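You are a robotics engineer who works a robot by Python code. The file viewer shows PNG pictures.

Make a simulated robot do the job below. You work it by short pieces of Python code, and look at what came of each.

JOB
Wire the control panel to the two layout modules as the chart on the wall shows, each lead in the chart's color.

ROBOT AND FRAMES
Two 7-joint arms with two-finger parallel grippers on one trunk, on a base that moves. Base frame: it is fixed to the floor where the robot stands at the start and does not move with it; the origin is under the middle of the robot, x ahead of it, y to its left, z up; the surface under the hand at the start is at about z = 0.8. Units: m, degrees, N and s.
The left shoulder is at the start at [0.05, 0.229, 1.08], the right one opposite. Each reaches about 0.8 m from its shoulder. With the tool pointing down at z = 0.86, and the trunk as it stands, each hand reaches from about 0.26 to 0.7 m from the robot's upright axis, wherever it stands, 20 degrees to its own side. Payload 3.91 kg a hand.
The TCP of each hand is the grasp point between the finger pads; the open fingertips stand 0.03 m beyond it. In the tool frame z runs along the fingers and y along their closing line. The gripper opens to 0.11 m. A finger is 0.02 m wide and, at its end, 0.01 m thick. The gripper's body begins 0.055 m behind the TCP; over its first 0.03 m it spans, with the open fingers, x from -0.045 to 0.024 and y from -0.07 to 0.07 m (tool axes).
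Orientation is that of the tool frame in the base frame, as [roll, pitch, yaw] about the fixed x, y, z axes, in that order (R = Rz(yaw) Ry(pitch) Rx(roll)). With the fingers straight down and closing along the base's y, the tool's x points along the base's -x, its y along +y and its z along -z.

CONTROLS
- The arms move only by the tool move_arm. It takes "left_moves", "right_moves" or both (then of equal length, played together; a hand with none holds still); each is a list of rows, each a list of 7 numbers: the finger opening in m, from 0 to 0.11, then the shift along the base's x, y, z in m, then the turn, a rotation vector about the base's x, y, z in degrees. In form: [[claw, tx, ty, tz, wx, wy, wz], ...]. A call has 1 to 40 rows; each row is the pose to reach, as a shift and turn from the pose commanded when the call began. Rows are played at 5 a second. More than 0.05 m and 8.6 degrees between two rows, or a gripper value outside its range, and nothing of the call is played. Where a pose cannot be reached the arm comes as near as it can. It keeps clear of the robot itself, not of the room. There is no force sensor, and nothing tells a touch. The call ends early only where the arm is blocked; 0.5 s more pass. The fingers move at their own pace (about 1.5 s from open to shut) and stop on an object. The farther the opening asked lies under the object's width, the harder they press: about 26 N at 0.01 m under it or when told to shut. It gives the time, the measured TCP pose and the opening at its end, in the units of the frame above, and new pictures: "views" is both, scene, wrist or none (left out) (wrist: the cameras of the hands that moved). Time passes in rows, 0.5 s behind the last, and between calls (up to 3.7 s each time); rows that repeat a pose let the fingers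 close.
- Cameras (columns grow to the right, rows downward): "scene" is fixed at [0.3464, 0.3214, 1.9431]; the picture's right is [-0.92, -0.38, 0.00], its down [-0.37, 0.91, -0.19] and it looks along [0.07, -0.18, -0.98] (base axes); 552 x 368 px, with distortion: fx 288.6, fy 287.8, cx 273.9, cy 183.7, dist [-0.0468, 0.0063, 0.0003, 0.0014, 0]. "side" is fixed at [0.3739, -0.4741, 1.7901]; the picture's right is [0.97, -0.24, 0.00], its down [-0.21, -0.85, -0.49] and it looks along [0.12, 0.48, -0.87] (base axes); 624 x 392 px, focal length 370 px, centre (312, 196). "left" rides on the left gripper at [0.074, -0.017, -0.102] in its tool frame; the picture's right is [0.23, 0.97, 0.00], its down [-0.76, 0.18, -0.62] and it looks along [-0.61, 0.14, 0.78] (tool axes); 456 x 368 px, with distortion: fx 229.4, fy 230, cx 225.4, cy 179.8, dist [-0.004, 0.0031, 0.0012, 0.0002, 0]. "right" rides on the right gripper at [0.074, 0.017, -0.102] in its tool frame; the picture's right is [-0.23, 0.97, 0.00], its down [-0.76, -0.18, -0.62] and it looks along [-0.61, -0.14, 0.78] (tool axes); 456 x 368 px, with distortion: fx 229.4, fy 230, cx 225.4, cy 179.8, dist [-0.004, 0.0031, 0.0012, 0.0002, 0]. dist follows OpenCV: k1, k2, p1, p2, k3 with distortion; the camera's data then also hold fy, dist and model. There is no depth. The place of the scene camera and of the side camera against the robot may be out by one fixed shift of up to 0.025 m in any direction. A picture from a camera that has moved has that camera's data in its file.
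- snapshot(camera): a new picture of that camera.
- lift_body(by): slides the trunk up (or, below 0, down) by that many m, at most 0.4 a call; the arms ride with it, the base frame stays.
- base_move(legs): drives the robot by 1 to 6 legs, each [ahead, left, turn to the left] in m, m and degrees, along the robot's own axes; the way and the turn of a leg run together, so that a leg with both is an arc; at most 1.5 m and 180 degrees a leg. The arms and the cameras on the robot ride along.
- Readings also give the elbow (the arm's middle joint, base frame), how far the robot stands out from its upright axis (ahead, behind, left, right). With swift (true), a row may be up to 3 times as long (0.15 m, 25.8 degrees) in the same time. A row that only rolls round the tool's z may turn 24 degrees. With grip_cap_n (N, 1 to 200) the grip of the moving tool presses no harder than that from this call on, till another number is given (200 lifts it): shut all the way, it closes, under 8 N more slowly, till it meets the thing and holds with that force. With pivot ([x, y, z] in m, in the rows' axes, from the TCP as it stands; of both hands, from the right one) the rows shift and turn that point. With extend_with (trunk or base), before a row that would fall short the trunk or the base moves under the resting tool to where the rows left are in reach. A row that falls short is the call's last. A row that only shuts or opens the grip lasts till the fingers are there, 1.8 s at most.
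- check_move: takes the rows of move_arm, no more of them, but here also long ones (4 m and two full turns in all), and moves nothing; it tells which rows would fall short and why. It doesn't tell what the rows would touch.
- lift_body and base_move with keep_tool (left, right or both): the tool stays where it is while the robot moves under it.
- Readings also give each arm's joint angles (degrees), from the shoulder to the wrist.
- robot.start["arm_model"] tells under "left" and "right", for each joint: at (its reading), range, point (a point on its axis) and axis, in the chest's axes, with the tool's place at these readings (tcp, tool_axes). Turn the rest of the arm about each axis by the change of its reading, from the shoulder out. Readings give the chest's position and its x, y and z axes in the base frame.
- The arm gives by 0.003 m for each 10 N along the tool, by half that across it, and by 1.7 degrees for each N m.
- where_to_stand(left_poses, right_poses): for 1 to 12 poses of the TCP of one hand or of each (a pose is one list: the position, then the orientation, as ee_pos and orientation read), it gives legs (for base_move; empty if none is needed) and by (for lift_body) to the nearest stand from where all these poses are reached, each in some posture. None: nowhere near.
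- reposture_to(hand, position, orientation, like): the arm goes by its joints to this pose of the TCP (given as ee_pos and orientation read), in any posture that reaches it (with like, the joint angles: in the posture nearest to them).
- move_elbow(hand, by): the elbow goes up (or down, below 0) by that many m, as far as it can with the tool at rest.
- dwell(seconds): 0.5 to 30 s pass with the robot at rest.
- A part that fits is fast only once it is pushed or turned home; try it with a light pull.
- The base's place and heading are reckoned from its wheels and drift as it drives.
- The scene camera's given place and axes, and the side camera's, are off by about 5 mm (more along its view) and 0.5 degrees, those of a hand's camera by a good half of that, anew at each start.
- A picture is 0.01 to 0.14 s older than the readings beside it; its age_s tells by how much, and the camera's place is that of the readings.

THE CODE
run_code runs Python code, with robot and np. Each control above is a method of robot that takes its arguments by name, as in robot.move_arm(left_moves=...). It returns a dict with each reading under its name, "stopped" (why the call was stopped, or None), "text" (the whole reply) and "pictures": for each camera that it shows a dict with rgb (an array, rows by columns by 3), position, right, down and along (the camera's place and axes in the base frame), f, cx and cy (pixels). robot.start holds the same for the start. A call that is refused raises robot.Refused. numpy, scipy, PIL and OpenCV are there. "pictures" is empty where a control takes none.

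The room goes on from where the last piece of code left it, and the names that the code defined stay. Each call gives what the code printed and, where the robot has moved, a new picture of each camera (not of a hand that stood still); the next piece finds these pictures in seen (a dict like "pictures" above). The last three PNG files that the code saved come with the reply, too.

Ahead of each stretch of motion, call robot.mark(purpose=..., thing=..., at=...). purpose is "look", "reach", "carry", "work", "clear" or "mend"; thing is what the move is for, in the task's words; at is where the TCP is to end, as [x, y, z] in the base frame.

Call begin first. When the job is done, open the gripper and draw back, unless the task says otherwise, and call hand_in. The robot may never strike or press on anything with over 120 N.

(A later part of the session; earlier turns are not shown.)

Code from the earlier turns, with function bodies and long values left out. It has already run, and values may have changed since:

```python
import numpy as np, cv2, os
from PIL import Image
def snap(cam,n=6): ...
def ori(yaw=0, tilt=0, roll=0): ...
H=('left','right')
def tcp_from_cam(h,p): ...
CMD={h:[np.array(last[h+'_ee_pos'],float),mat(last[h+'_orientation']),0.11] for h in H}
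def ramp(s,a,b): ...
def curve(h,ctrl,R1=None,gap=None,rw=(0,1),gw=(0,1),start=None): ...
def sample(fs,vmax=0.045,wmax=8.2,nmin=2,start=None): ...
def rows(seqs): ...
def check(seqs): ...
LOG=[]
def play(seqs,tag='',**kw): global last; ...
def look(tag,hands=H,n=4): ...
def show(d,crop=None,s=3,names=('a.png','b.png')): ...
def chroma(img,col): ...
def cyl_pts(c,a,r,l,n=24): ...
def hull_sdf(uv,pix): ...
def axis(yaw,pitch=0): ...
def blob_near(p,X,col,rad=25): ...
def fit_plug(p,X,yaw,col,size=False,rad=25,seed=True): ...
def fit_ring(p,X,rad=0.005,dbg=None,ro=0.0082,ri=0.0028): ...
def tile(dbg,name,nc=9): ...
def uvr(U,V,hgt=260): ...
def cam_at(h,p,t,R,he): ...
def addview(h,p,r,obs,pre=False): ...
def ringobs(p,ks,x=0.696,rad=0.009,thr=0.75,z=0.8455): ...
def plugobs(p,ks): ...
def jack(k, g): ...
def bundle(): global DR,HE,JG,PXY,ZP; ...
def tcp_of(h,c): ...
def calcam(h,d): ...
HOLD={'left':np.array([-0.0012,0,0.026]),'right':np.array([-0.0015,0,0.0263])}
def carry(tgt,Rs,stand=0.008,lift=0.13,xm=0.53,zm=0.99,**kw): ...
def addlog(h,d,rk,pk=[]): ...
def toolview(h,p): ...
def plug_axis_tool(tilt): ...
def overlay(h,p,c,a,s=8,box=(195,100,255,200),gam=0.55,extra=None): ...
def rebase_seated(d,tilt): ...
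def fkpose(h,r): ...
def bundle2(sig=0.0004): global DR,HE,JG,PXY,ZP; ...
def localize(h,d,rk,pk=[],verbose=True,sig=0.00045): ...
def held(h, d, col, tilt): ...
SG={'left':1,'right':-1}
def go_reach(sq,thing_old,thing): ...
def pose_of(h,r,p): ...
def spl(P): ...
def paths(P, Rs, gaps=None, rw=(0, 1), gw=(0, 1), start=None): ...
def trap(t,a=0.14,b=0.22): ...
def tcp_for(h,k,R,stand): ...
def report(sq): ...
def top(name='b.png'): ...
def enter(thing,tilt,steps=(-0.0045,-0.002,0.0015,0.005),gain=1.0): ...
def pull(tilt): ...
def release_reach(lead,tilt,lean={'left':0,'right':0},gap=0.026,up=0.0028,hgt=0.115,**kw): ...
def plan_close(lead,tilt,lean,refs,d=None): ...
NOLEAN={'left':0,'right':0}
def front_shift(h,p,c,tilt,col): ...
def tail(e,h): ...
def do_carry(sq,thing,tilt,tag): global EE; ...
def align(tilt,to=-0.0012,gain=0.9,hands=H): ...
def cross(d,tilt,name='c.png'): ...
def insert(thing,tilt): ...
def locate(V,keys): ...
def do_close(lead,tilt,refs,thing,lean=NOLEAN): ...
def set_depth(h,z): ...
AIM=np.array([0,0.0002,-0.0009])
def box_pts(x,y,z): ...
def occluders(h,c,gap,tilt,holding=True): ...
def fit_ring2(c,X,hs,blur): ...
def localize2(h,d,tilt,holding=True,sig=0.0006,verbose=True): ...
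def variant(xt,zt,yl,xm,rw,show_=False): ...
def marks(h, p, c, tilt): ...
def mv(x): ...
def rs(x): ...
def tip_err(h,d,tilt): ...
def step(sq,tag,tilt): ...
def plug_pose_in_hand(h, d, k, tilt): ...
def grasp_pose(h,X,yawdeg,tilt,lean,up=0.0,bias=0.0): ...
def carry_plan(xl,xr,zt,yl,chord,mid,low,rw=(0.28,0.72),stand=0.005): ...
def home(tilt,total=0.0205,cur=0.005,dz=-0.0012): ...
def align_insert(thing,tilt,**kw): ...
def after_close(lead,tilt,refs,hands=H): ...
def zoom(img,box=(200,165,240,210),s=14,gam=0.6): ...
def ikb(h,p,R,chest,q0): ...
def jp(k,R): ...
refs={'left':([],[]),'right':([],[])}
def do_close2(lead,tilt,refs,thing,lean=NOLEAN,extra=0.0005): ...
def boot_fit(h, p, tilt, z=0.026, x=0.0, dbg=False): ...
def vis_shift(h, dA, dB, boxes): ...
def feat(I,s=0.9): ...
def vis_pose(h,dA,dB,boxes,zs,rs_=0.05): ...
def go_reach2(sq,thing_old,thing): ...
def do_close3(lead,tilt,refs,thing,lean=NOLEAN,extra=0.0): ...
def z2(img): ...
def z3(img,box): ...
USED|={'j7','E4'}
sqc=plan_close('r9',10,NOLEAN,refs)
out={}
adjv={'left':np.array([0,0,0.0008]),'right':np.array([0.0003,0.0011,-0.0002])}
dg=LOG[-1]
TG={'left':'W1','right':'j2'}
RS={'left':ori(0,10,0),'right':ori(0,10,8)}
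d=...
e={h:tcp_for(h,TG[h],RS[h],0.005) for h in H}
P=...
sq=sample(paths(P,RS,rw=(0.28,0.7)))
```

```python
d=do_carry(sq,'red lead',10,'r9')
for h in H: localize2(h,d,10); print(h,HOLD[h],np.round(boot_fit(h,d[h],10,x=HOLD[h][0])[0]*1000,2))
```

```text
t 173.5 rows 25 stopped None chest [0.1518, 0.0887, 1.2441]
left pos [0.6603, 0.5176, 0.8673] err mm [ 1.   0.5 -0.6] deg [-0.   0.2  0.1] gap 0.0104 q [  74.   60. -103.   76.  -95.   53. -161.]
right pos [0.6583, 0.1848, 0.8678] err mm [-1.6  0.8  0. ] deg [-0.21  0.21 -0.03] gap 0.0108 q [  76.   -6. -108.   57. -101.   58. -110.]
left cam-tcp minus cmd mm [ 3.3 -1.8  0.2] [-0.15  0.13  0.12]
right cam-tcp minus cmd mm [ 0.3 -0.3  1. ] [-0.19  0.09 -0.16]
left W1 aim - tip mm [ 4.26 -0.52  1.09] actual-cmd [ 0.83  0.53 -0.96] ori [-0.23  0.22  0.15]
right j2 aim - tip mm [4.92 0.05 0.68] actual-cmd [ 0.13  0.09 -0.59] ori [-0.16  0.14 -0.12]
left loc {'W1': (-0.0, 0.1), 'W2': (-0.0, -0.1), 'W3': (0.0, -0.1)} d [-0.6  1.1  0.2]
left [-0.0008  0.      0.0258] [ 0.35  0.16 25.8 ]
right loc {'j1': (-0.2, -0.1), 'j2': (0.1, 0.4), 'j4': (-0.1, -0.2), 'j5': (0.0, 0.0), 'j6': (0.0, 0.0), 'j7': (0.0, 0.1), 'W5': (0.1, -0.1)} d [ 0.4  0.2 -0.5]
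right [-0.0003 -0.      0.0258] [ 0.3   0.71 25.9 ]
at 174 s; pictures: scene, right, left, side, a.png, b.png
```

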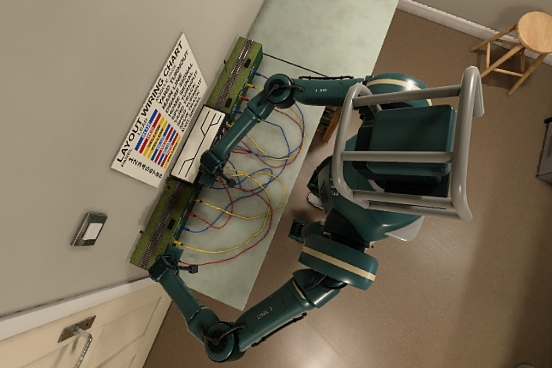

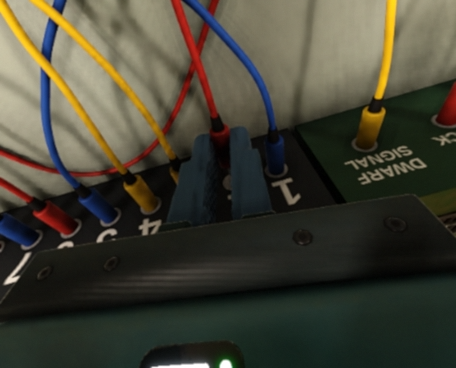

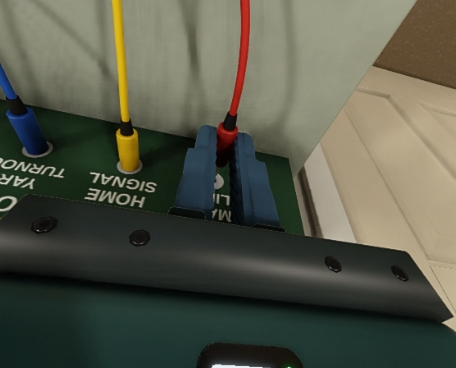

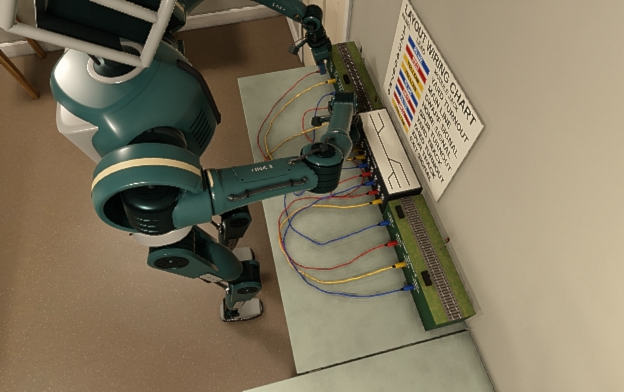

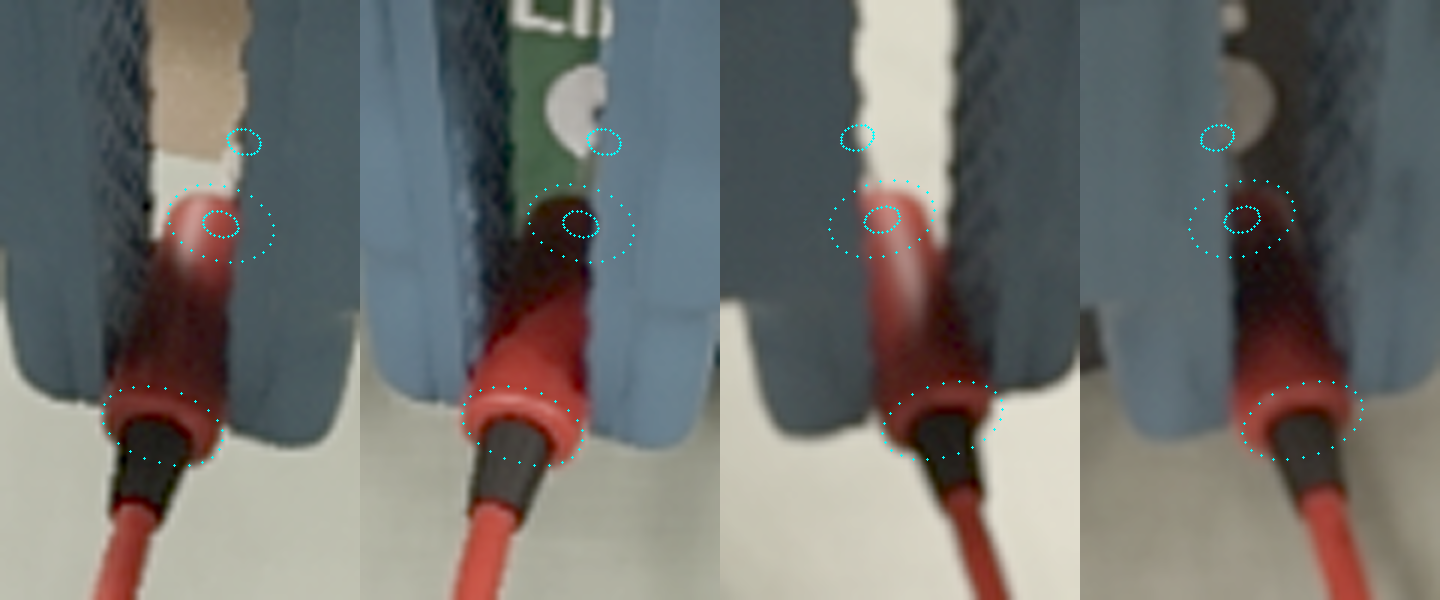

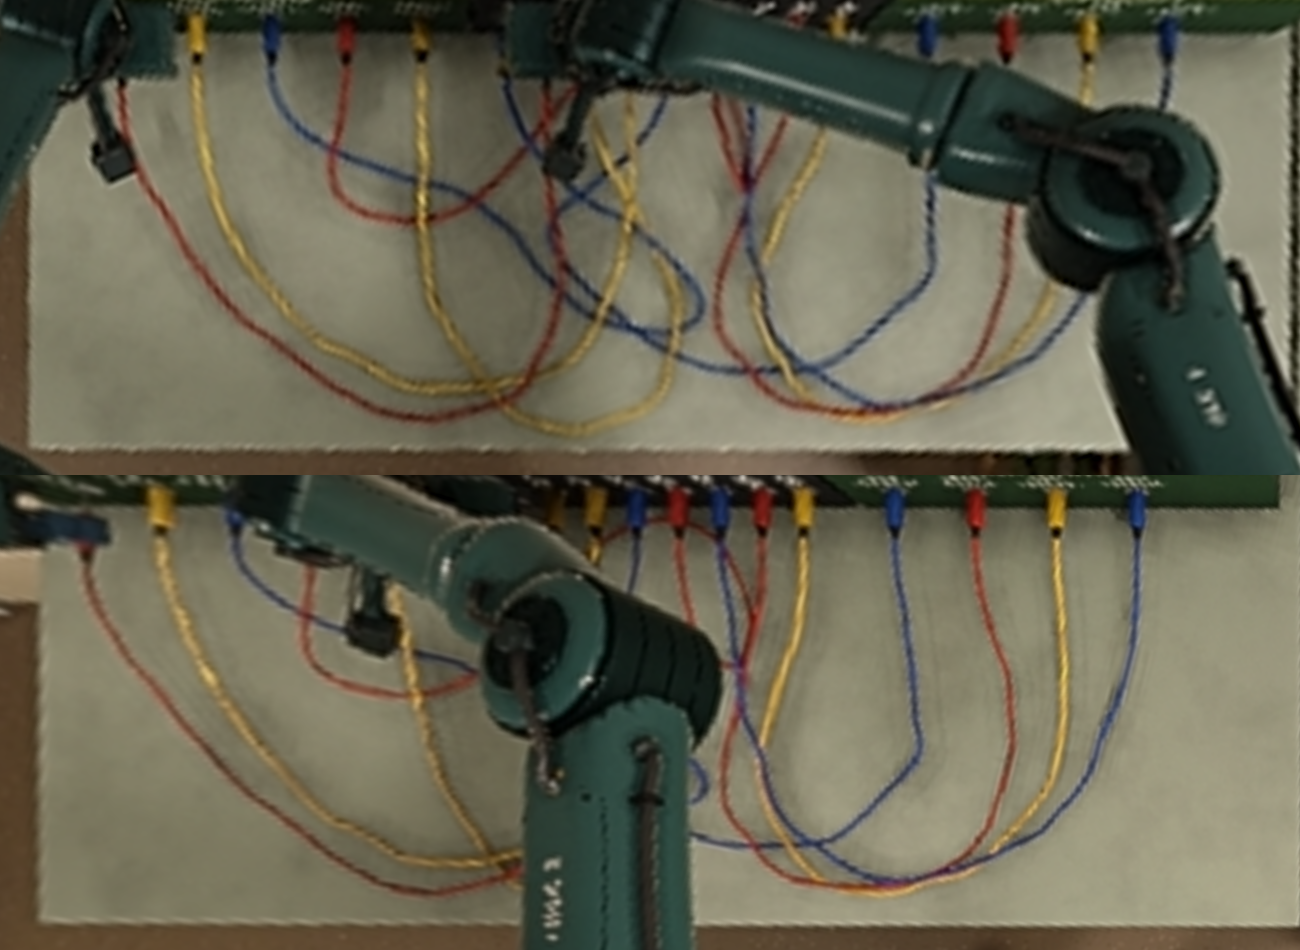

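```python
set_depth('right',0.0262)
EE={h:tip_err(h,d,10) for h in H}
robot.mark(purpose='work',thing='red lead',at=[float(v) for v in EE['left'][1]+EE['left'][0]+[0.014,0,0]])
align(10,to=-0.0015,gain=0.7,hands=list(EE))
off=max(np.hypot(*EE[h][0][1:]) for h in EE); print('off',off)
if off<0.0009:
    enter('red lead',10,steps=(0.0,0.002,0.005) if off>0.0006 else (0.0015,0.005),gain=0.7)
    if all(EE[h][0][0]<-0.0028 for h in EE): home(10,total=0.0205,dz=-0.0009); print('home')
    else: print('NOT ENTERED')
```

```text
left W1 aim - tip mm [ 4.26 -0.52  1.09] actual-cmd [ 0.83  0.53 -0.96] ori [-0.23  0.22  0.15]
right j2 aim - tip mm [4.63 0.01 1.04] actual-cmd [ 0.14  0.08 -0.6 ] ori [-0.17  0.14 -0.12]
t 174.1 rows 1 stopped None chest [0.1519, 0.0886, 1.2441]
left pos [0.6614, 0.515, 0.8676] err mm [-1.5 -2.3 -0.1] deg [-0.   0.2  0.1] gap 0.0104 q [  74.   60. -102.   75.  -95.   53. -161.]
right pos [0.6627, 0.1827, 0.8686] err mm [-0.5 -1.4  0.7] deg [-0.21  0.31 -0.13] gap 0.0108 q [  76.   -7. -108.   56. -100.   58. -111.]
left cam-tcp minus cmd mm [ 0.9 -3.   0.6] [-0.03  0.14  0.15]
right cam-tcp minus cmd mm [ 1.1 -1.6  0.5] [-0.22  0.1  -0.28]
chest tilt -0.0002
left W1 aim - tip mm [2.71 1.07 0.11] actual-cmd [-1.24 -1.28  0.18] ori [-0.16  0.16  0.19]
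right j2 aim - tip mm [0.87 1.03 0.16] actual-cmd [ 0.65 -0.96  0.18] ori [-0.16  0.18 -0.24]
off 0.001077092131501049
at 174 s; pictures: scene, right, side, a.png
```

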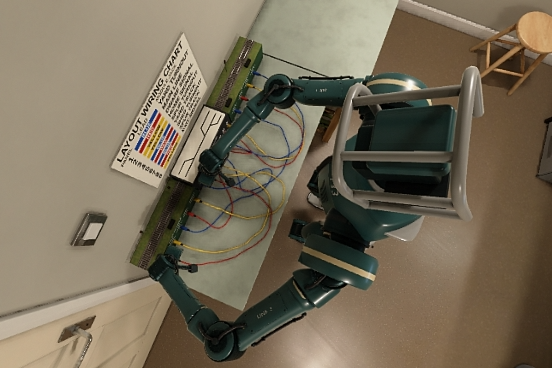

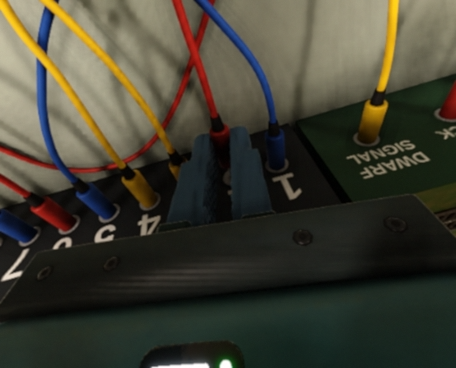

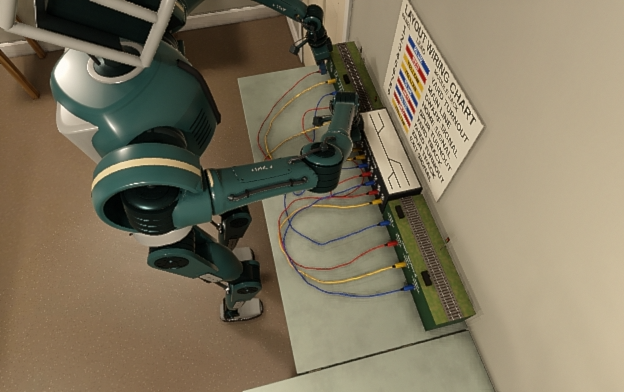

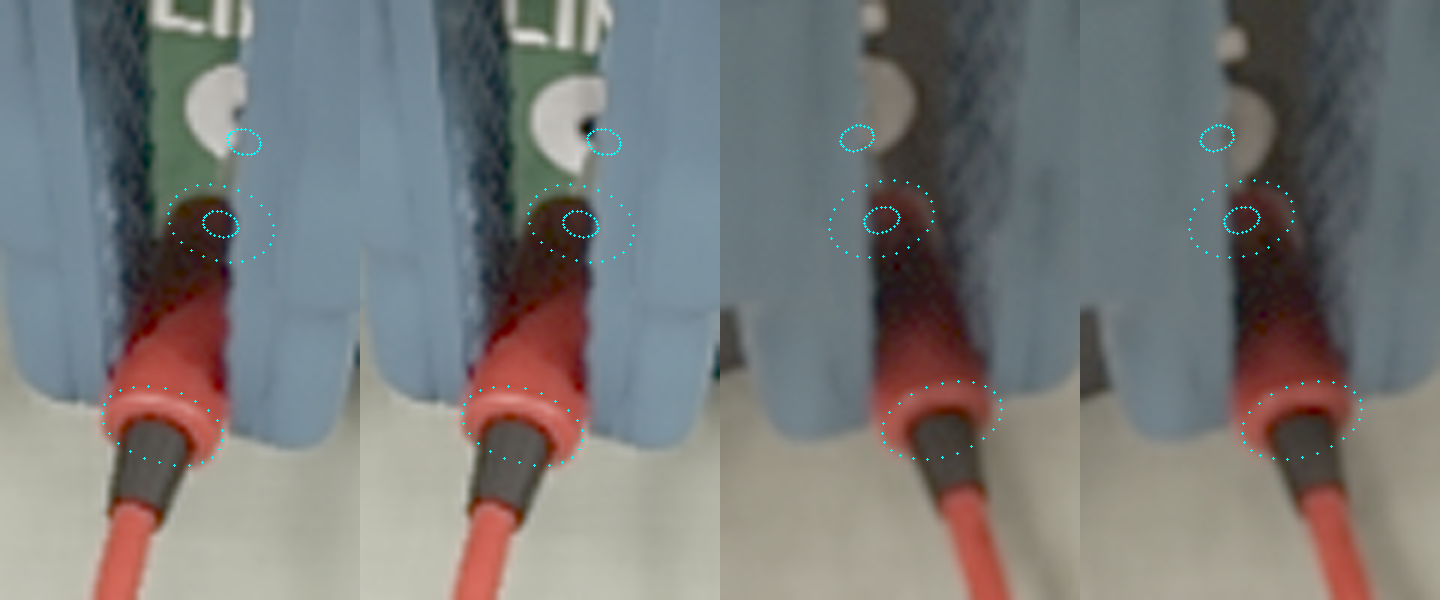

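```python
align(10,to=-0.0008,gain=0.8,hands=list(EE))
off=max(np.hypot(*EE[h][0][1:]) for h in EE); print('off',off)
if off<0.001:
    enter('red lead',10,steps=(0.0,0.002,0.005) if off>0.0006 else (0.0015,0.005),gain=0.7)
    if all(EE[h][0][0]<-0.0028 for h in EE): home(10,total=0.0205,dz=-0.0009); print('home')
    else: print('NOT ENTERED')
```

```text
t 174.5 rows 1 stopped None chest [0.1518, 0.0886, 1.2441]
left pos [0.6636, 0.5176, 0.8677] err mm [ 0.   0.7 -0.3] deg [-0.   0.2  0.1] gap 0.0104 q [  74.   60. -102.   75.  -94.   53. -162.]
right pos [0.6619, 0.1843, 0.8695] err mm [-2.   0.4  1.3] deg [-0.21  0.31 -0.13] gap 0.0108 q [  76.   -7. -108.   56. -100.   58. -111.]
left cam-tcp minus cmd mm [ 1.8 -1.6  0.6] [-0.16  0.1   0.12]
right cam-tcp minus cmd mm [-0.9  0.4  2.5] [-0.16  0.18 -0.09]
chest tilt -0.0001
left W1 aim - tip mm [ 0.59  0.03 -0.01] actual-cmd [0.23 0.23 0.06] ori [-0.23  0.21  0.16]
right j2 aim - tip mm [ 1.5  -0.18 -0.78] actual-cmd [-0.67  0.36  0.85] ori [-0.18  0.25 -0.18]
off 0.0007960371754919973
t 175.4 rows 3 stopped None chest [0.1486, 0.0883, 1.2449]
left pos [0.6679, 0.5171, 0.8692] err mm [-1.5 -0.   1.1] deg [-0.1   0.3   0.18] gap 0.0104 q [  74.   58. -102.   73.  -94.   54. -163.]
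right pos [0.6656, 0.1858, 0.8691] err mm [-4.1  1.6  0.6] deg [-0.5   0.51 -0.18] gap 0.0108 q [  75.   -8. -107.   54.  -99.   59. -113.]
left cam-tcp minus cmd mm [ 0.5 -1.5  1.5] [-0.02  0.32  0.18]
right cam-tcp minus cmd mm [-4.3 -0.1  0.3] [-0.44  0.55 -0.28]
chest tilt 0.001
left W1 aim - tip mm [-3.54 -0.16 -0.47] actual-cmd [-1.39  0.12  0.55] ori [-0.06  0.35  0.11]
right j2 aim - tip mm [-1.51 -0.81  0.38] actual-cmd [-3.34  0.9  -0.41] ori [-0.4   0.58 -0.25]
NOT ENTERED
at 175 s; pictures: scene, left, side, a.png
```

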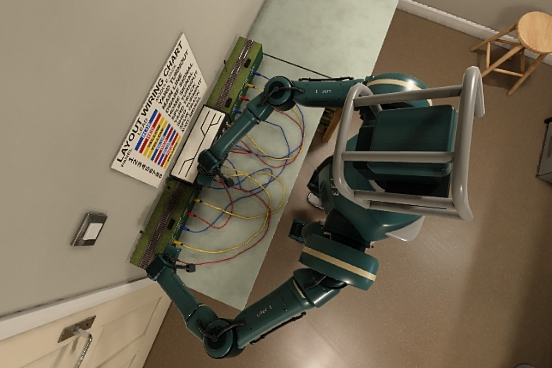

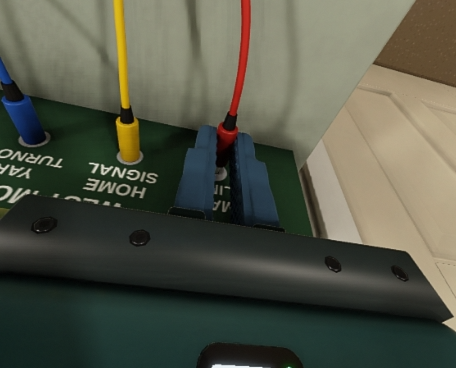

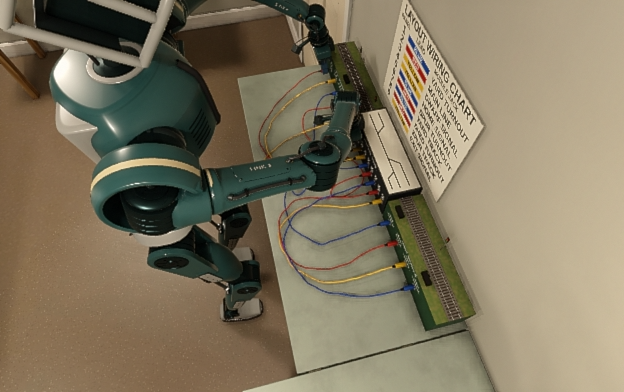

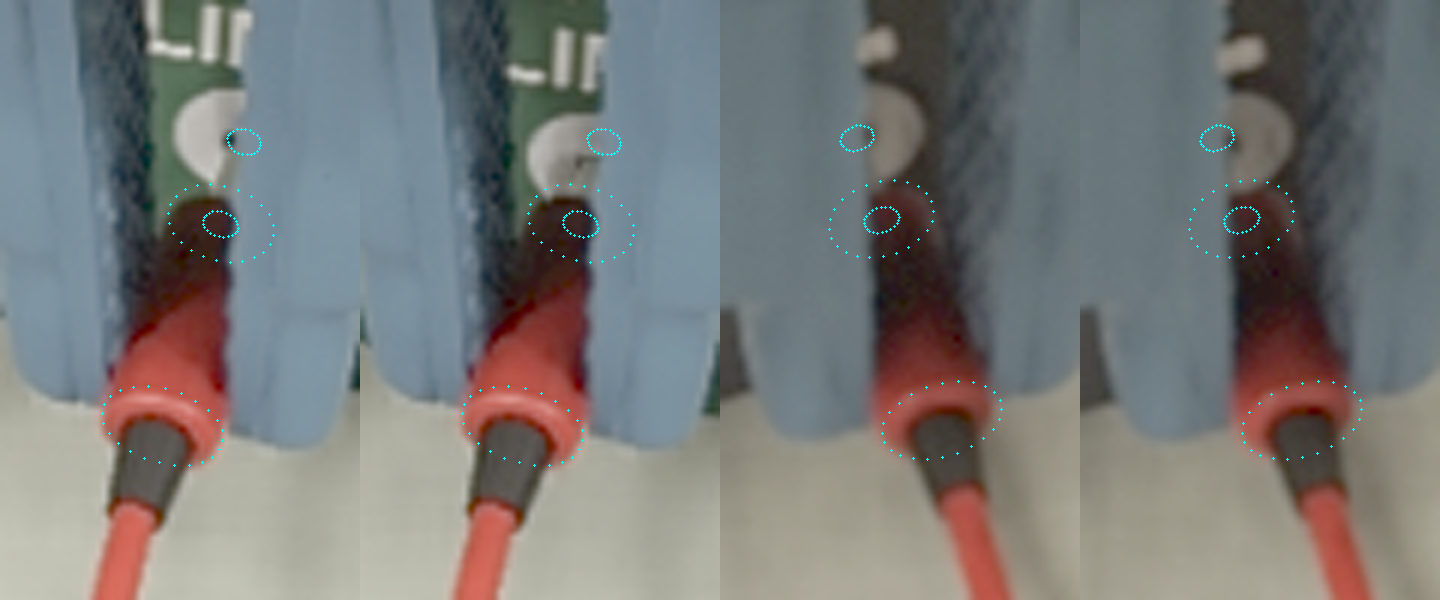

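```python
pr=snap('right',16); n=len(LOG)
print([(i,LOG[i]['tag']) for i in range(83,n)])
Image.fromarray(np.vstack([np.hstack([z2(LOG[i]['right']['rgb']) for i in (23,30,48,74,83,85)]),np.hstack([z2(LOG[i]['right']['rgb']) for i in (47,73,84,n-3,n-2)]+[z2(pr['rgb'])])])).save('a.png')
localize2('right',LOG[-1],10)
for i in (n-2,n-1):
    t_,R_=tcp_of('right',LOG[i]['cright']); print(np.round(R_.T@(jack('j2',JG)-AIM-t_)*1000,1))
```

```text
[(83, 'enter'), (84, 'realign'), (85, 'enter'), (86, 'home'), (87, 'pull'), (88, 'released'), (89, 'at r9'), (90, 'grip r9'), (91, 'lift r9'), (92, 'pre-ins r9'), (93, 'align'), (94, 'align'), (95, 'enter')]
right loc {'j1': (-0.2, 0.0), 'j2': (0.2, 0.2), 'j4': (-0.1, -0.2), 'j5': (-0.0, -0.1), 'j6': (0.0, 0.2), 'j7': (0.1, 0.2), 'W5': (0.2, -0.0)} d [ 2.  -0.  -0.6]
[-29.4  -0.3  32.1]
[-26.7  -0.8  30.3]
at 175 s; pictures: a.png
```

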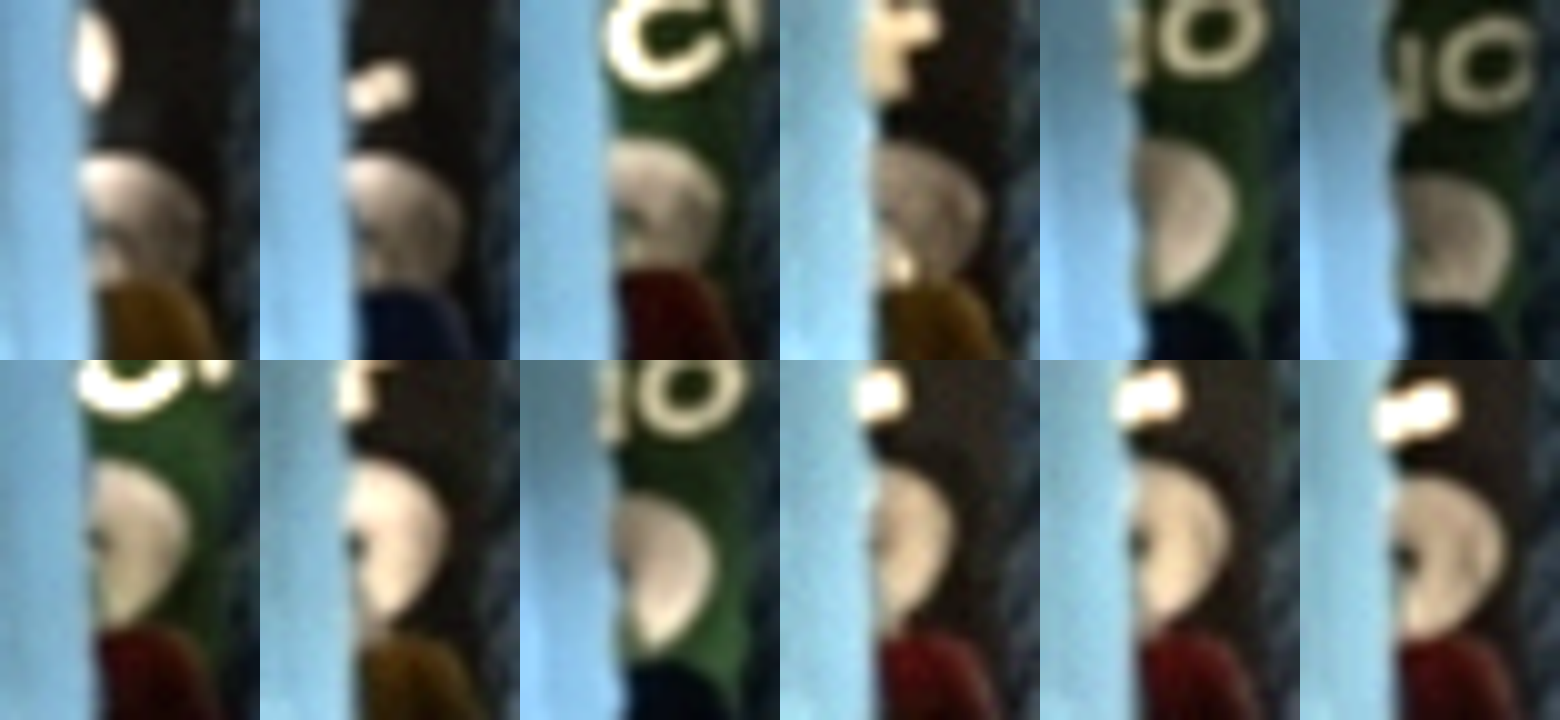

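```python
set_depth('right',0.0267); HOLD['right']=HOLD['right']-plug_axis_tool(10)*0.0009
c=CMD['right']
robot.mark(purpose='mend',thing='red lead',at=[float(v) for v in c[0]+[-0.0048,-0.0005,0.0006]])
step({'right':[(c[0]+[-0.0045,-0.0002,0.0002],c[1],0.0),(c[0]+[-0.0048,-0.0005,0.0006],c[1],0.0)]},'realign',10)
EE['left']=tip_err('left',LOG[-1],10)
Image.fromarray(np.hstack([z2(LOG[i]['right']['rgb']) for i in (47,73,84,94,95,-1)])).save('b.png')
```

```text
t 176.1 rows 2 stopped None chest [0.1506, 0.0883, 1.244]
right pos [0.6638, 0.1845, 0.8676] err mm [-1.1  0.8 -1.5] deg [-0.22  0.11 -0.03] gap 0.0108 q [  76.   -7. -107.   55. -100.   58. -111.]
left cam-tcp minus cmd mm [ 0.1 -1.5  0.3] [-0.09  0.29  0.09]
right cam-tcp minus cmd mm [ 0.5  0.  -0.4] [-0.21  0.05 -0.22]
chest tilt 0.0002
right j2 aim - tip mm [ 0.23 -0.37  0.32] actual-cmd [ 0.01  0.73 -0.83] ori [-0.15  0.06 -0.16]
left W1 aim - tip mm [-4.53 -0.01 -0.18] actual-cmd [-0.43 -0.01  0.22] ori [-0.11  0.29  0.12]
at 176 s; pictures: scene, side, a.png, b.png
```

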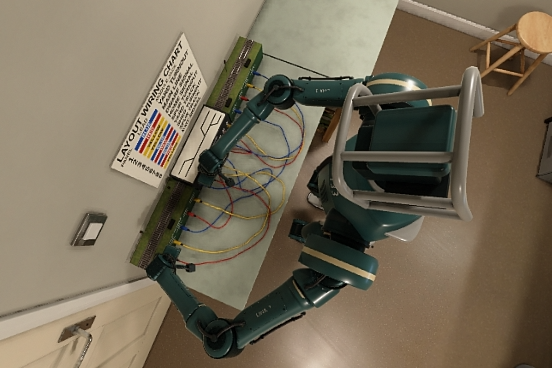

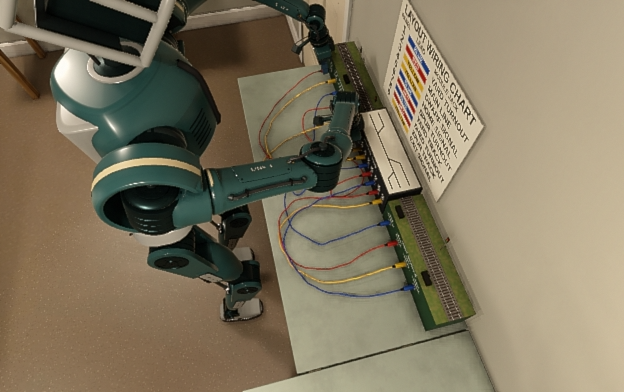

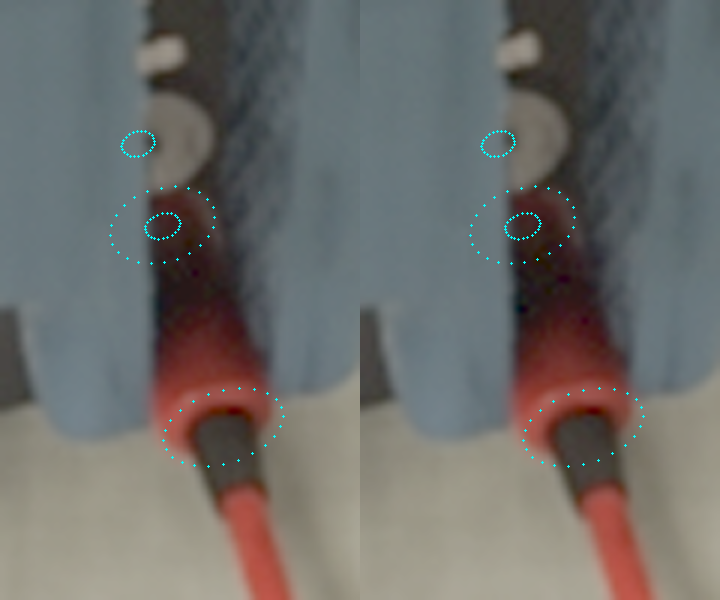

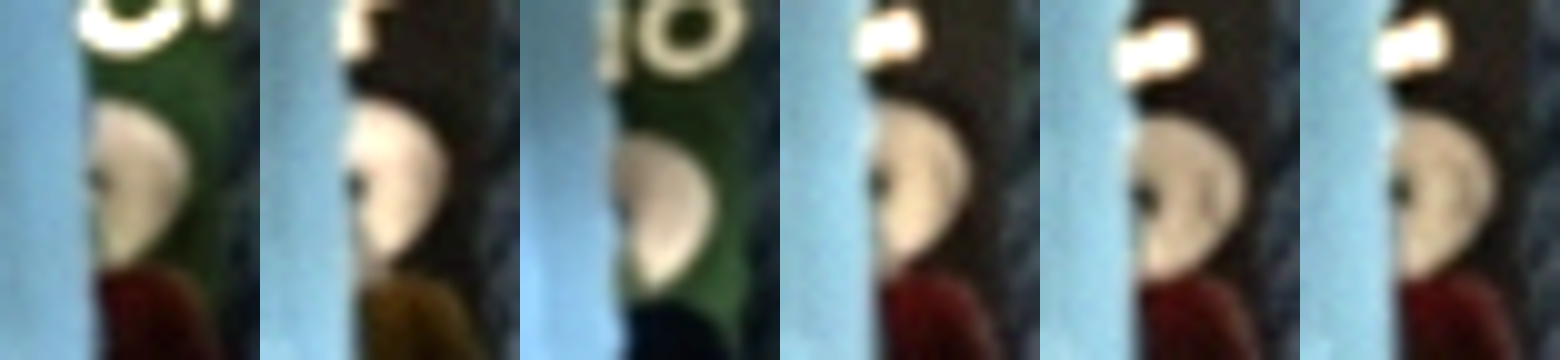

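```python
EE.pop('left'); e,t,R=EE['right']; EE['right']=(e+[0,-0.0001,0.0001],t,R)
enter('red lead',10,steps=(0.0,0.002,0.005),gain=1.0)
EE['left']=tip_err('left',LOG[-1],10)
if EE['right'][0][0]<-0.0025: home(10,total=0.0205,dz=-0.0009)
else: print('not entered')
```

```text
t 177.0 rows 3 stopped None chest [0.1503, 0.0883, 1.244]
right pos [0.6663, 0.184, 0.8697] err mm [-3.9  0.1  1. ] deg [-0.11  0.3  -0.21] gap 0.0108 q [  75.   -7. -107.   54. -100.   58. -112.]
left cam-tcp minus cmd mm [ 0.2 -1.6  0.3] [-0.08  0.26  0.11]
right cam-tcp minus cmd mm [-2.1 -0.7  0.8] [-0.21  0.23 -0.13]
chest tilt 0.0004
right j2 aim - tip mm [-3.01 -0.07 -0.04] actual-cmd [-1.89  0.2   0.07] ori [-0.19  0.28 -0.19]
left W1 aim - tip mm [-4.52 -0.02 -0.21] actual-cmd [-0.47 -0.02  0.22] ori [-0.1   0.23  0.16]
t 178.2 rows 4 stopped None chest [0.1478, 0.0891, 1.2443]
right pos [0.6785, 0.1846, 0.8695] err mm [-7.2  0.7  1.7] deg [-0.3   0.71  0.15] gap 0.0108 q [  74.   -9. -106.   48.  -98.   59. -117.]
left pos [0.6796, 0.5161, 0.8678] err mm [-5.3 -1.   0.7] deg [-0.1   0.9   0.08] gap 0.0104 q [  74.   56. -101.   68.  -92.   55. -165.]
left cam-tcp minus cmd mm [-3.8 -1.4  1.3] [-0.31  0.85  0.06]
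right cam-tcp minus cmd mm [-6.2 -0.3  1.3] [-0.35  0.65 -0.  ]
chest tilt 0.0028
right j2 aim - tip mm [-13.55  -0.12   0.08] actual-cmd [-6.65  0.29  1.1 ] ori [-0.29  0.69 -0.09]
left W1 aim - tip mm [-14.96  -0.08   0.11] actual-cmd [-5.24  0.14  1.28] ori [-0.18  0.88  0.06]
at 178 s; pictures: scene, right, left, side, a.png
```

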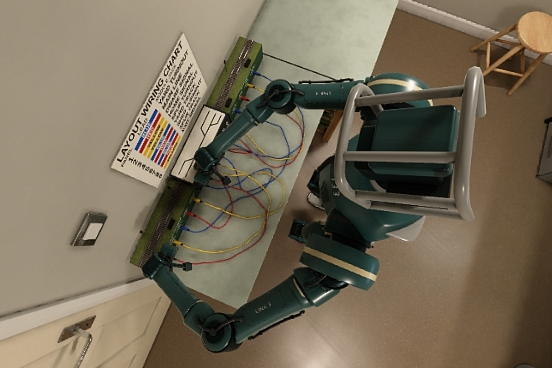

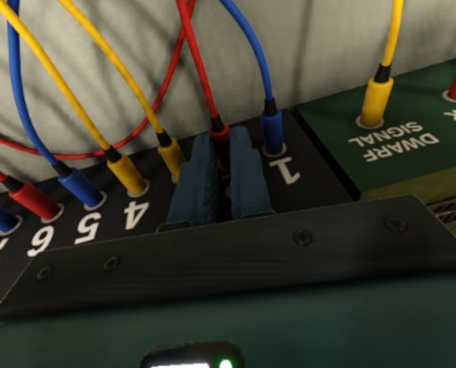

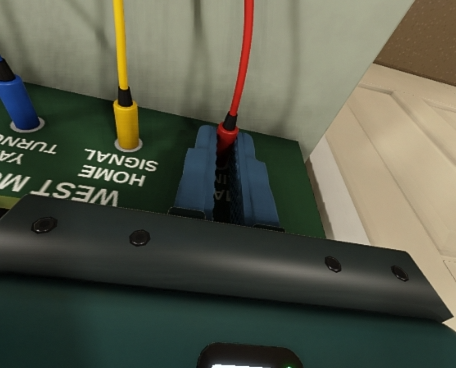

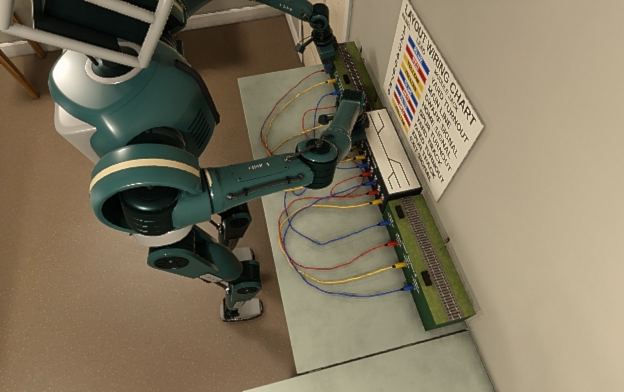

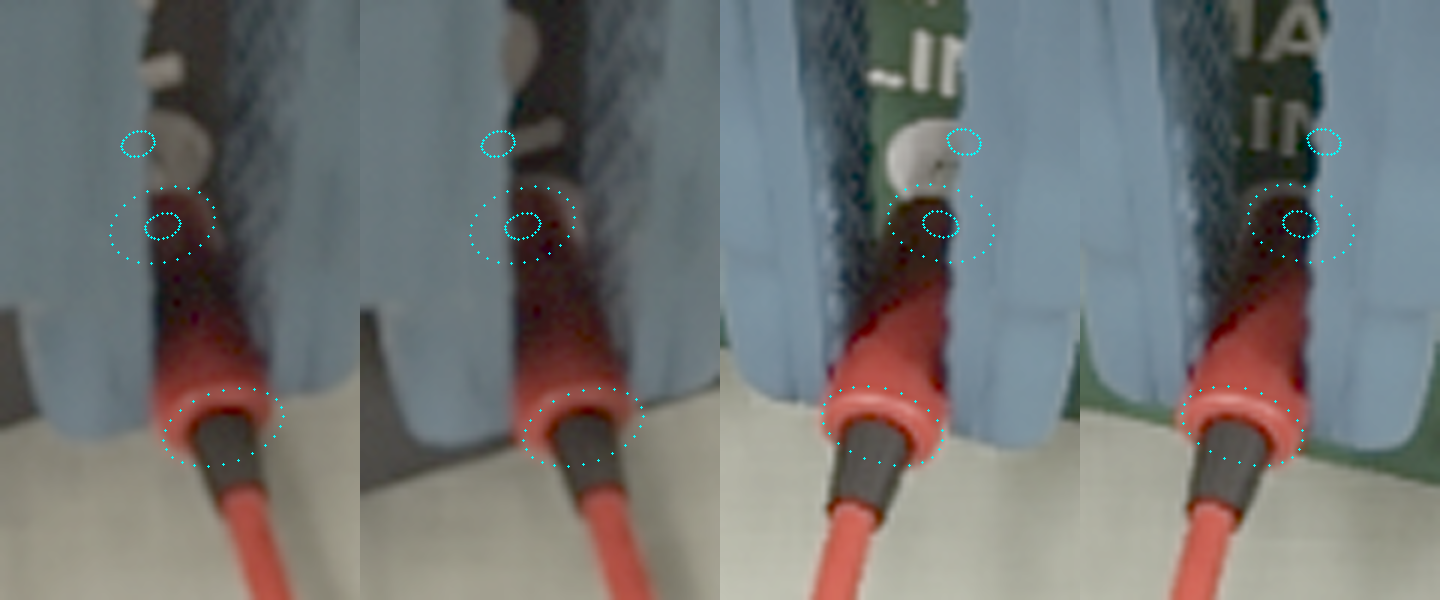

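```python
d=pull(10)
pl=snap('left',12); pr=snap('right',16)
a=np.hstack([z3(x,(204,155,230,183)) for x in (LOG[25]['left']['rgb'],LOG[62]['left']['rgb'],LOG[76]['left']['rgb'],LOG[-2]['left']['rgb'],pl['rgb'])])
b=np.hstack([z3(x,(214,155,240,183)) for x in (LOG[32]['right']['rgb'],LOG[50]['right']['rgb'],LOG[76]['right']['rgb'],LOG[-2]['right']['rgb'],pr['rgb'])])
Image.fromarray(np.vstack([a,b])).save('b.png')
```

```text
t 179.1 rows 2 stopped None chest [0.1516, 0.0892, 1.2442]
right pos [0.6781, 0.1846, 0.8691] err mm [1.1 0.4 0.5] deg [-0.23 -0.29 -0.33] gap 0.0108 q [  75.   -8. -107.   51.  -99.   58. -115.]
left pos [0.6793, 0.5161, 0.8675] err mm [ 1.7 -1.2 -0.5] deg [-0. -0. -0.] gap 0.0104 q [  74.   57. -101.   70.  -93.   54. -164.]
left cam-tcp minus cmd mm [ 3.3 -1.6 -0. ] [-0.06  0.05  0.08]
right cam-tcp minus cmd mm [ 2.7 -1.   0.3] [-0.26 -0.13 -0.24]
chest tilt -0.0006
right j2 aim - tip mm [-13.55  -0.06   0.05] actual-cmd [ 1.58  0.02 -0.17] ori [-0.21 -0.2  -0.3 ]
left W1 aim - tip mm [-15.06  -0.02   0.02] actual-cmd [ 1.73 -0.1  -0.08] ori [-0.1   0.05  0.09]
at 179 s; pictures: scene, side, a.png, b.png
```

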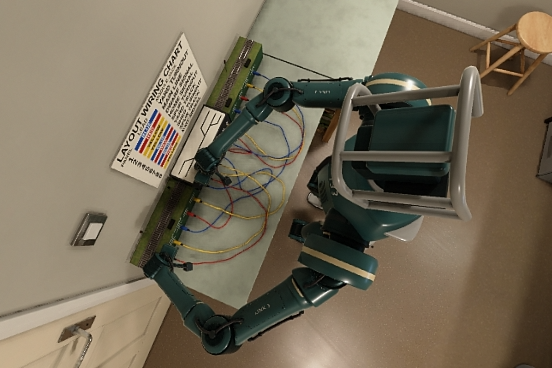

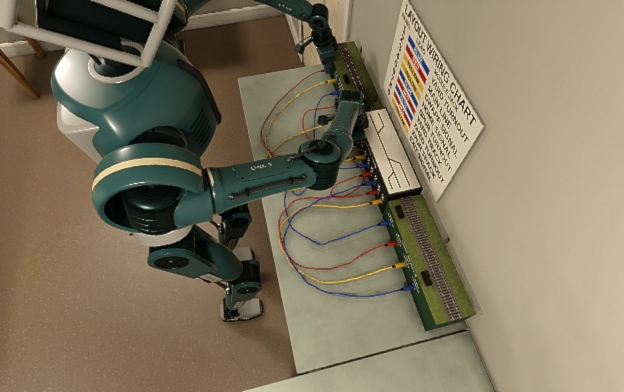

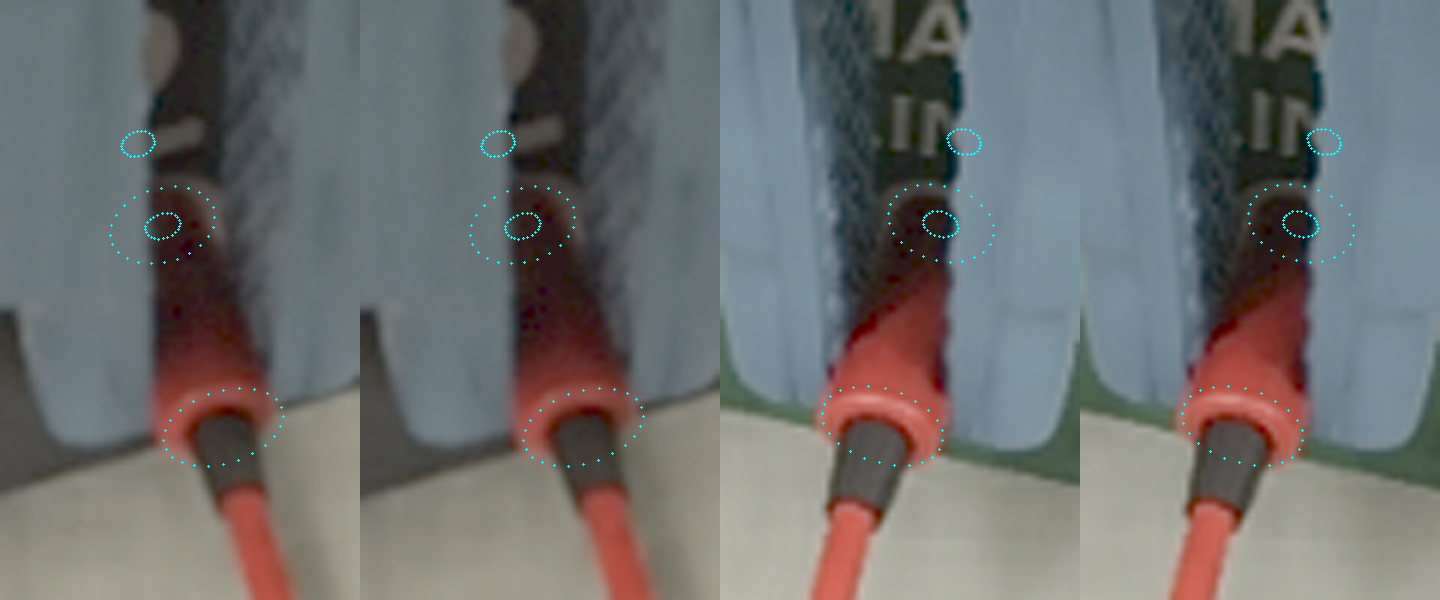

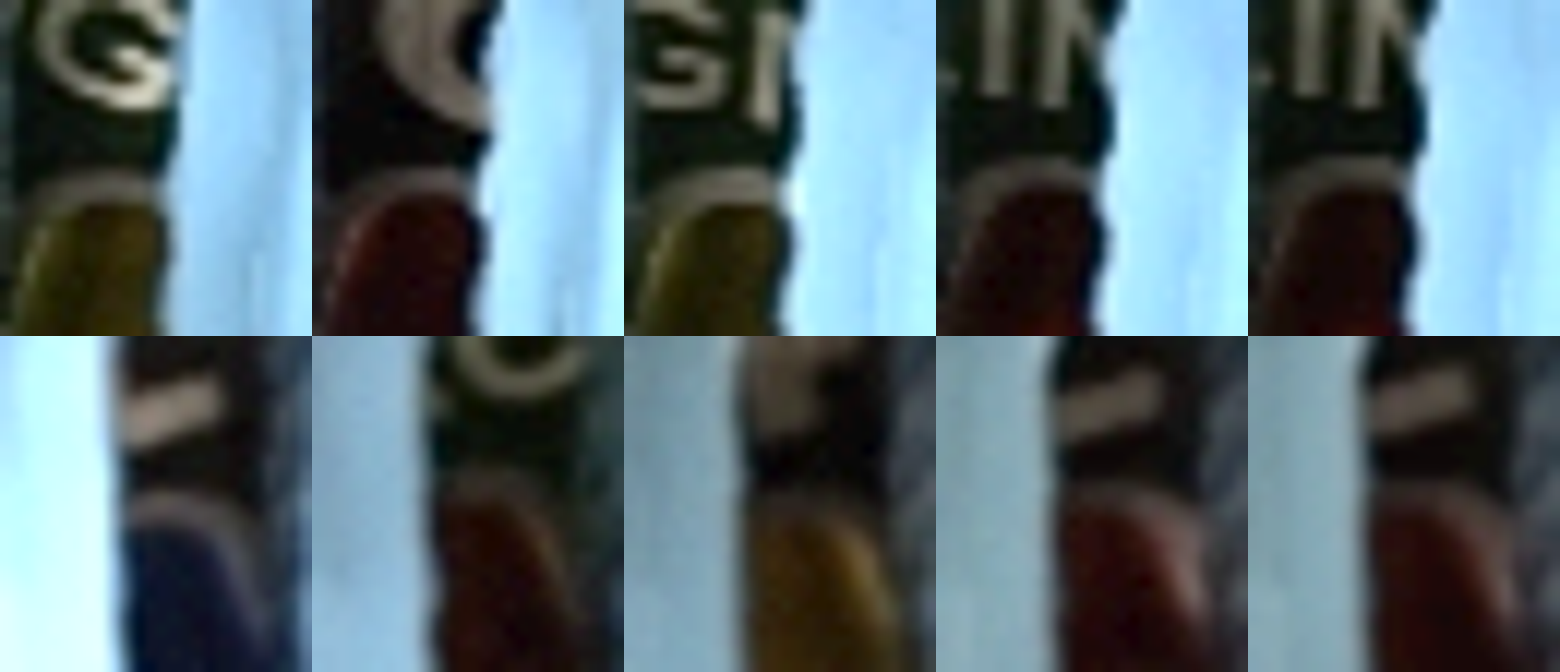

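```python
USED|={'W1','j2'}
start={h:[CMD[h][0],CMD[h][1],0.02] for h in H}; END={'left':np.array([0.55,0.47,1.02]),'right':np.array([0.55,0.0,1.02])}; P={}
for h in H:
    p0=CMD[h][0]; u0=-CMD[h][1][:,2]; P[h]=[p0+u0*0.03,p0+np.array([-0.03,0,0.095])+0.12*(END[h]-p0)*[1,1,0],END[h]]
sq=sample(paths(P,{h:ori(0,10,0) for h in H},0.06,rw=(0.3,1),gw=(0.5,1),start=start),start=start)
sq={h:[(CMD[h][0],CMD[h][1],0.02)]+sq[h] for h in H}
for a,b in zip(sq['left'],sq['right']): print(np.round(a[0],3),np.round(b[0],3),round(a[2],3))
if 'every row' in check(sq):
    robot.mark(purpose='clear',thing='red lead',at=[float(v) for v in END['left']])
    play({h:s[:1] for h,s in sq.items()}); dr=look('released')
    play({h:s[1:] for h,s in sq.items()}); d=look('end',n=8)
    Image.fromarray(np.hstack([zoom(dr[h]['rgb'],box=bx,s=4,gam=0.5) for h,bx in zip(H,((100,80,290,200),(110,80,300,200)))])).save('a.png')
    Image.fromarray(np.vstack([zoom(d[h]['rgb'],box=(0,0,456,230),s=3,gam=0.7) for h in H])).save('b.png'); V=top('c.png')
```

```text
[0.678 0.517 0.868] [0.677 0.184 0.869] 0.02
[0.672 0.517 0.886] [0.671 0.18  0.886] 0.02
[0.653 0.512 0.92 ] [0.652 0.163 0.92 ] 0.02
[0.632 0.506 0.947] [0.631 0.138 0.947] 0.026
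[0.611 0.498 0.97 ] [0.611 0.108 0.97 ] 0.037
[0.591 0.489 0.988] [0.59  0.075 0.989] 0.045
[0.571 0.48  1.004] [0.571 0.04  1.005] 0.053
[0.555 0.473 1.016] [0.555 0.01  1.016] 0.058
[0.55 0.47 1.02] [0.55 0.   1.02] 0.06
every row is in reach
t 179.8 rows 1 stopped None chest [0.1521, 0.0893, 1.2446]
left pos [0.6763, 0.5161, 0.8672] err mm [-1.3 -1.2 -0.8] deg [-0. -0. -0.] gap 0.0197 q [  74.   57. -102.   71.  -93.   54. -163.]
right pos [0.6751, 0.1854, 0.868] err mm [-1.9  1.2 -0.6] deg [-0.22 -0.19 -0.13] gap 0.0195 q [  75.   -8. -107.   52.  -99.   58. -114.]
left cam-tcp minus cmd mm [ 0.2 -2.   0.5] [-0.02  0.04  0.11]
right cam-tcp minus cmd mm [-0.1 -0.9  0.5] [-0.14 -0.24 -0.17]
t 182.1 rows 8 stopped None chest [0.152, 0.0892, 1.245]
left pos [0.5505, 0.469, 1.0194] err mm [ 0.5 -1.  -0.6] deg [-0.49  0.2   0.11] gap 0.0601 q [  90.   83.  -98.  117.  -99.   75. -144.]
right pos [0.5476, -0.0007, 1.0206] err mm [-2.4 -0.7  0.6] deg [-0.3   0.   -0.15] gap 0.0601 q [ 100.   31. -108.  118.  -99.   75.  -92.]
left cam-tcp minus cmd mm [ 2.2 -2.1 -0.5] [-0.46  0.11  0.22]
right cam-tcp minus cmd mm [-0.6 -0.9  0.7] [-0.31 -0.01 -0.21]
at 182 s; pictures: scene, right, left, side, a.png, b.png, c.png
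```

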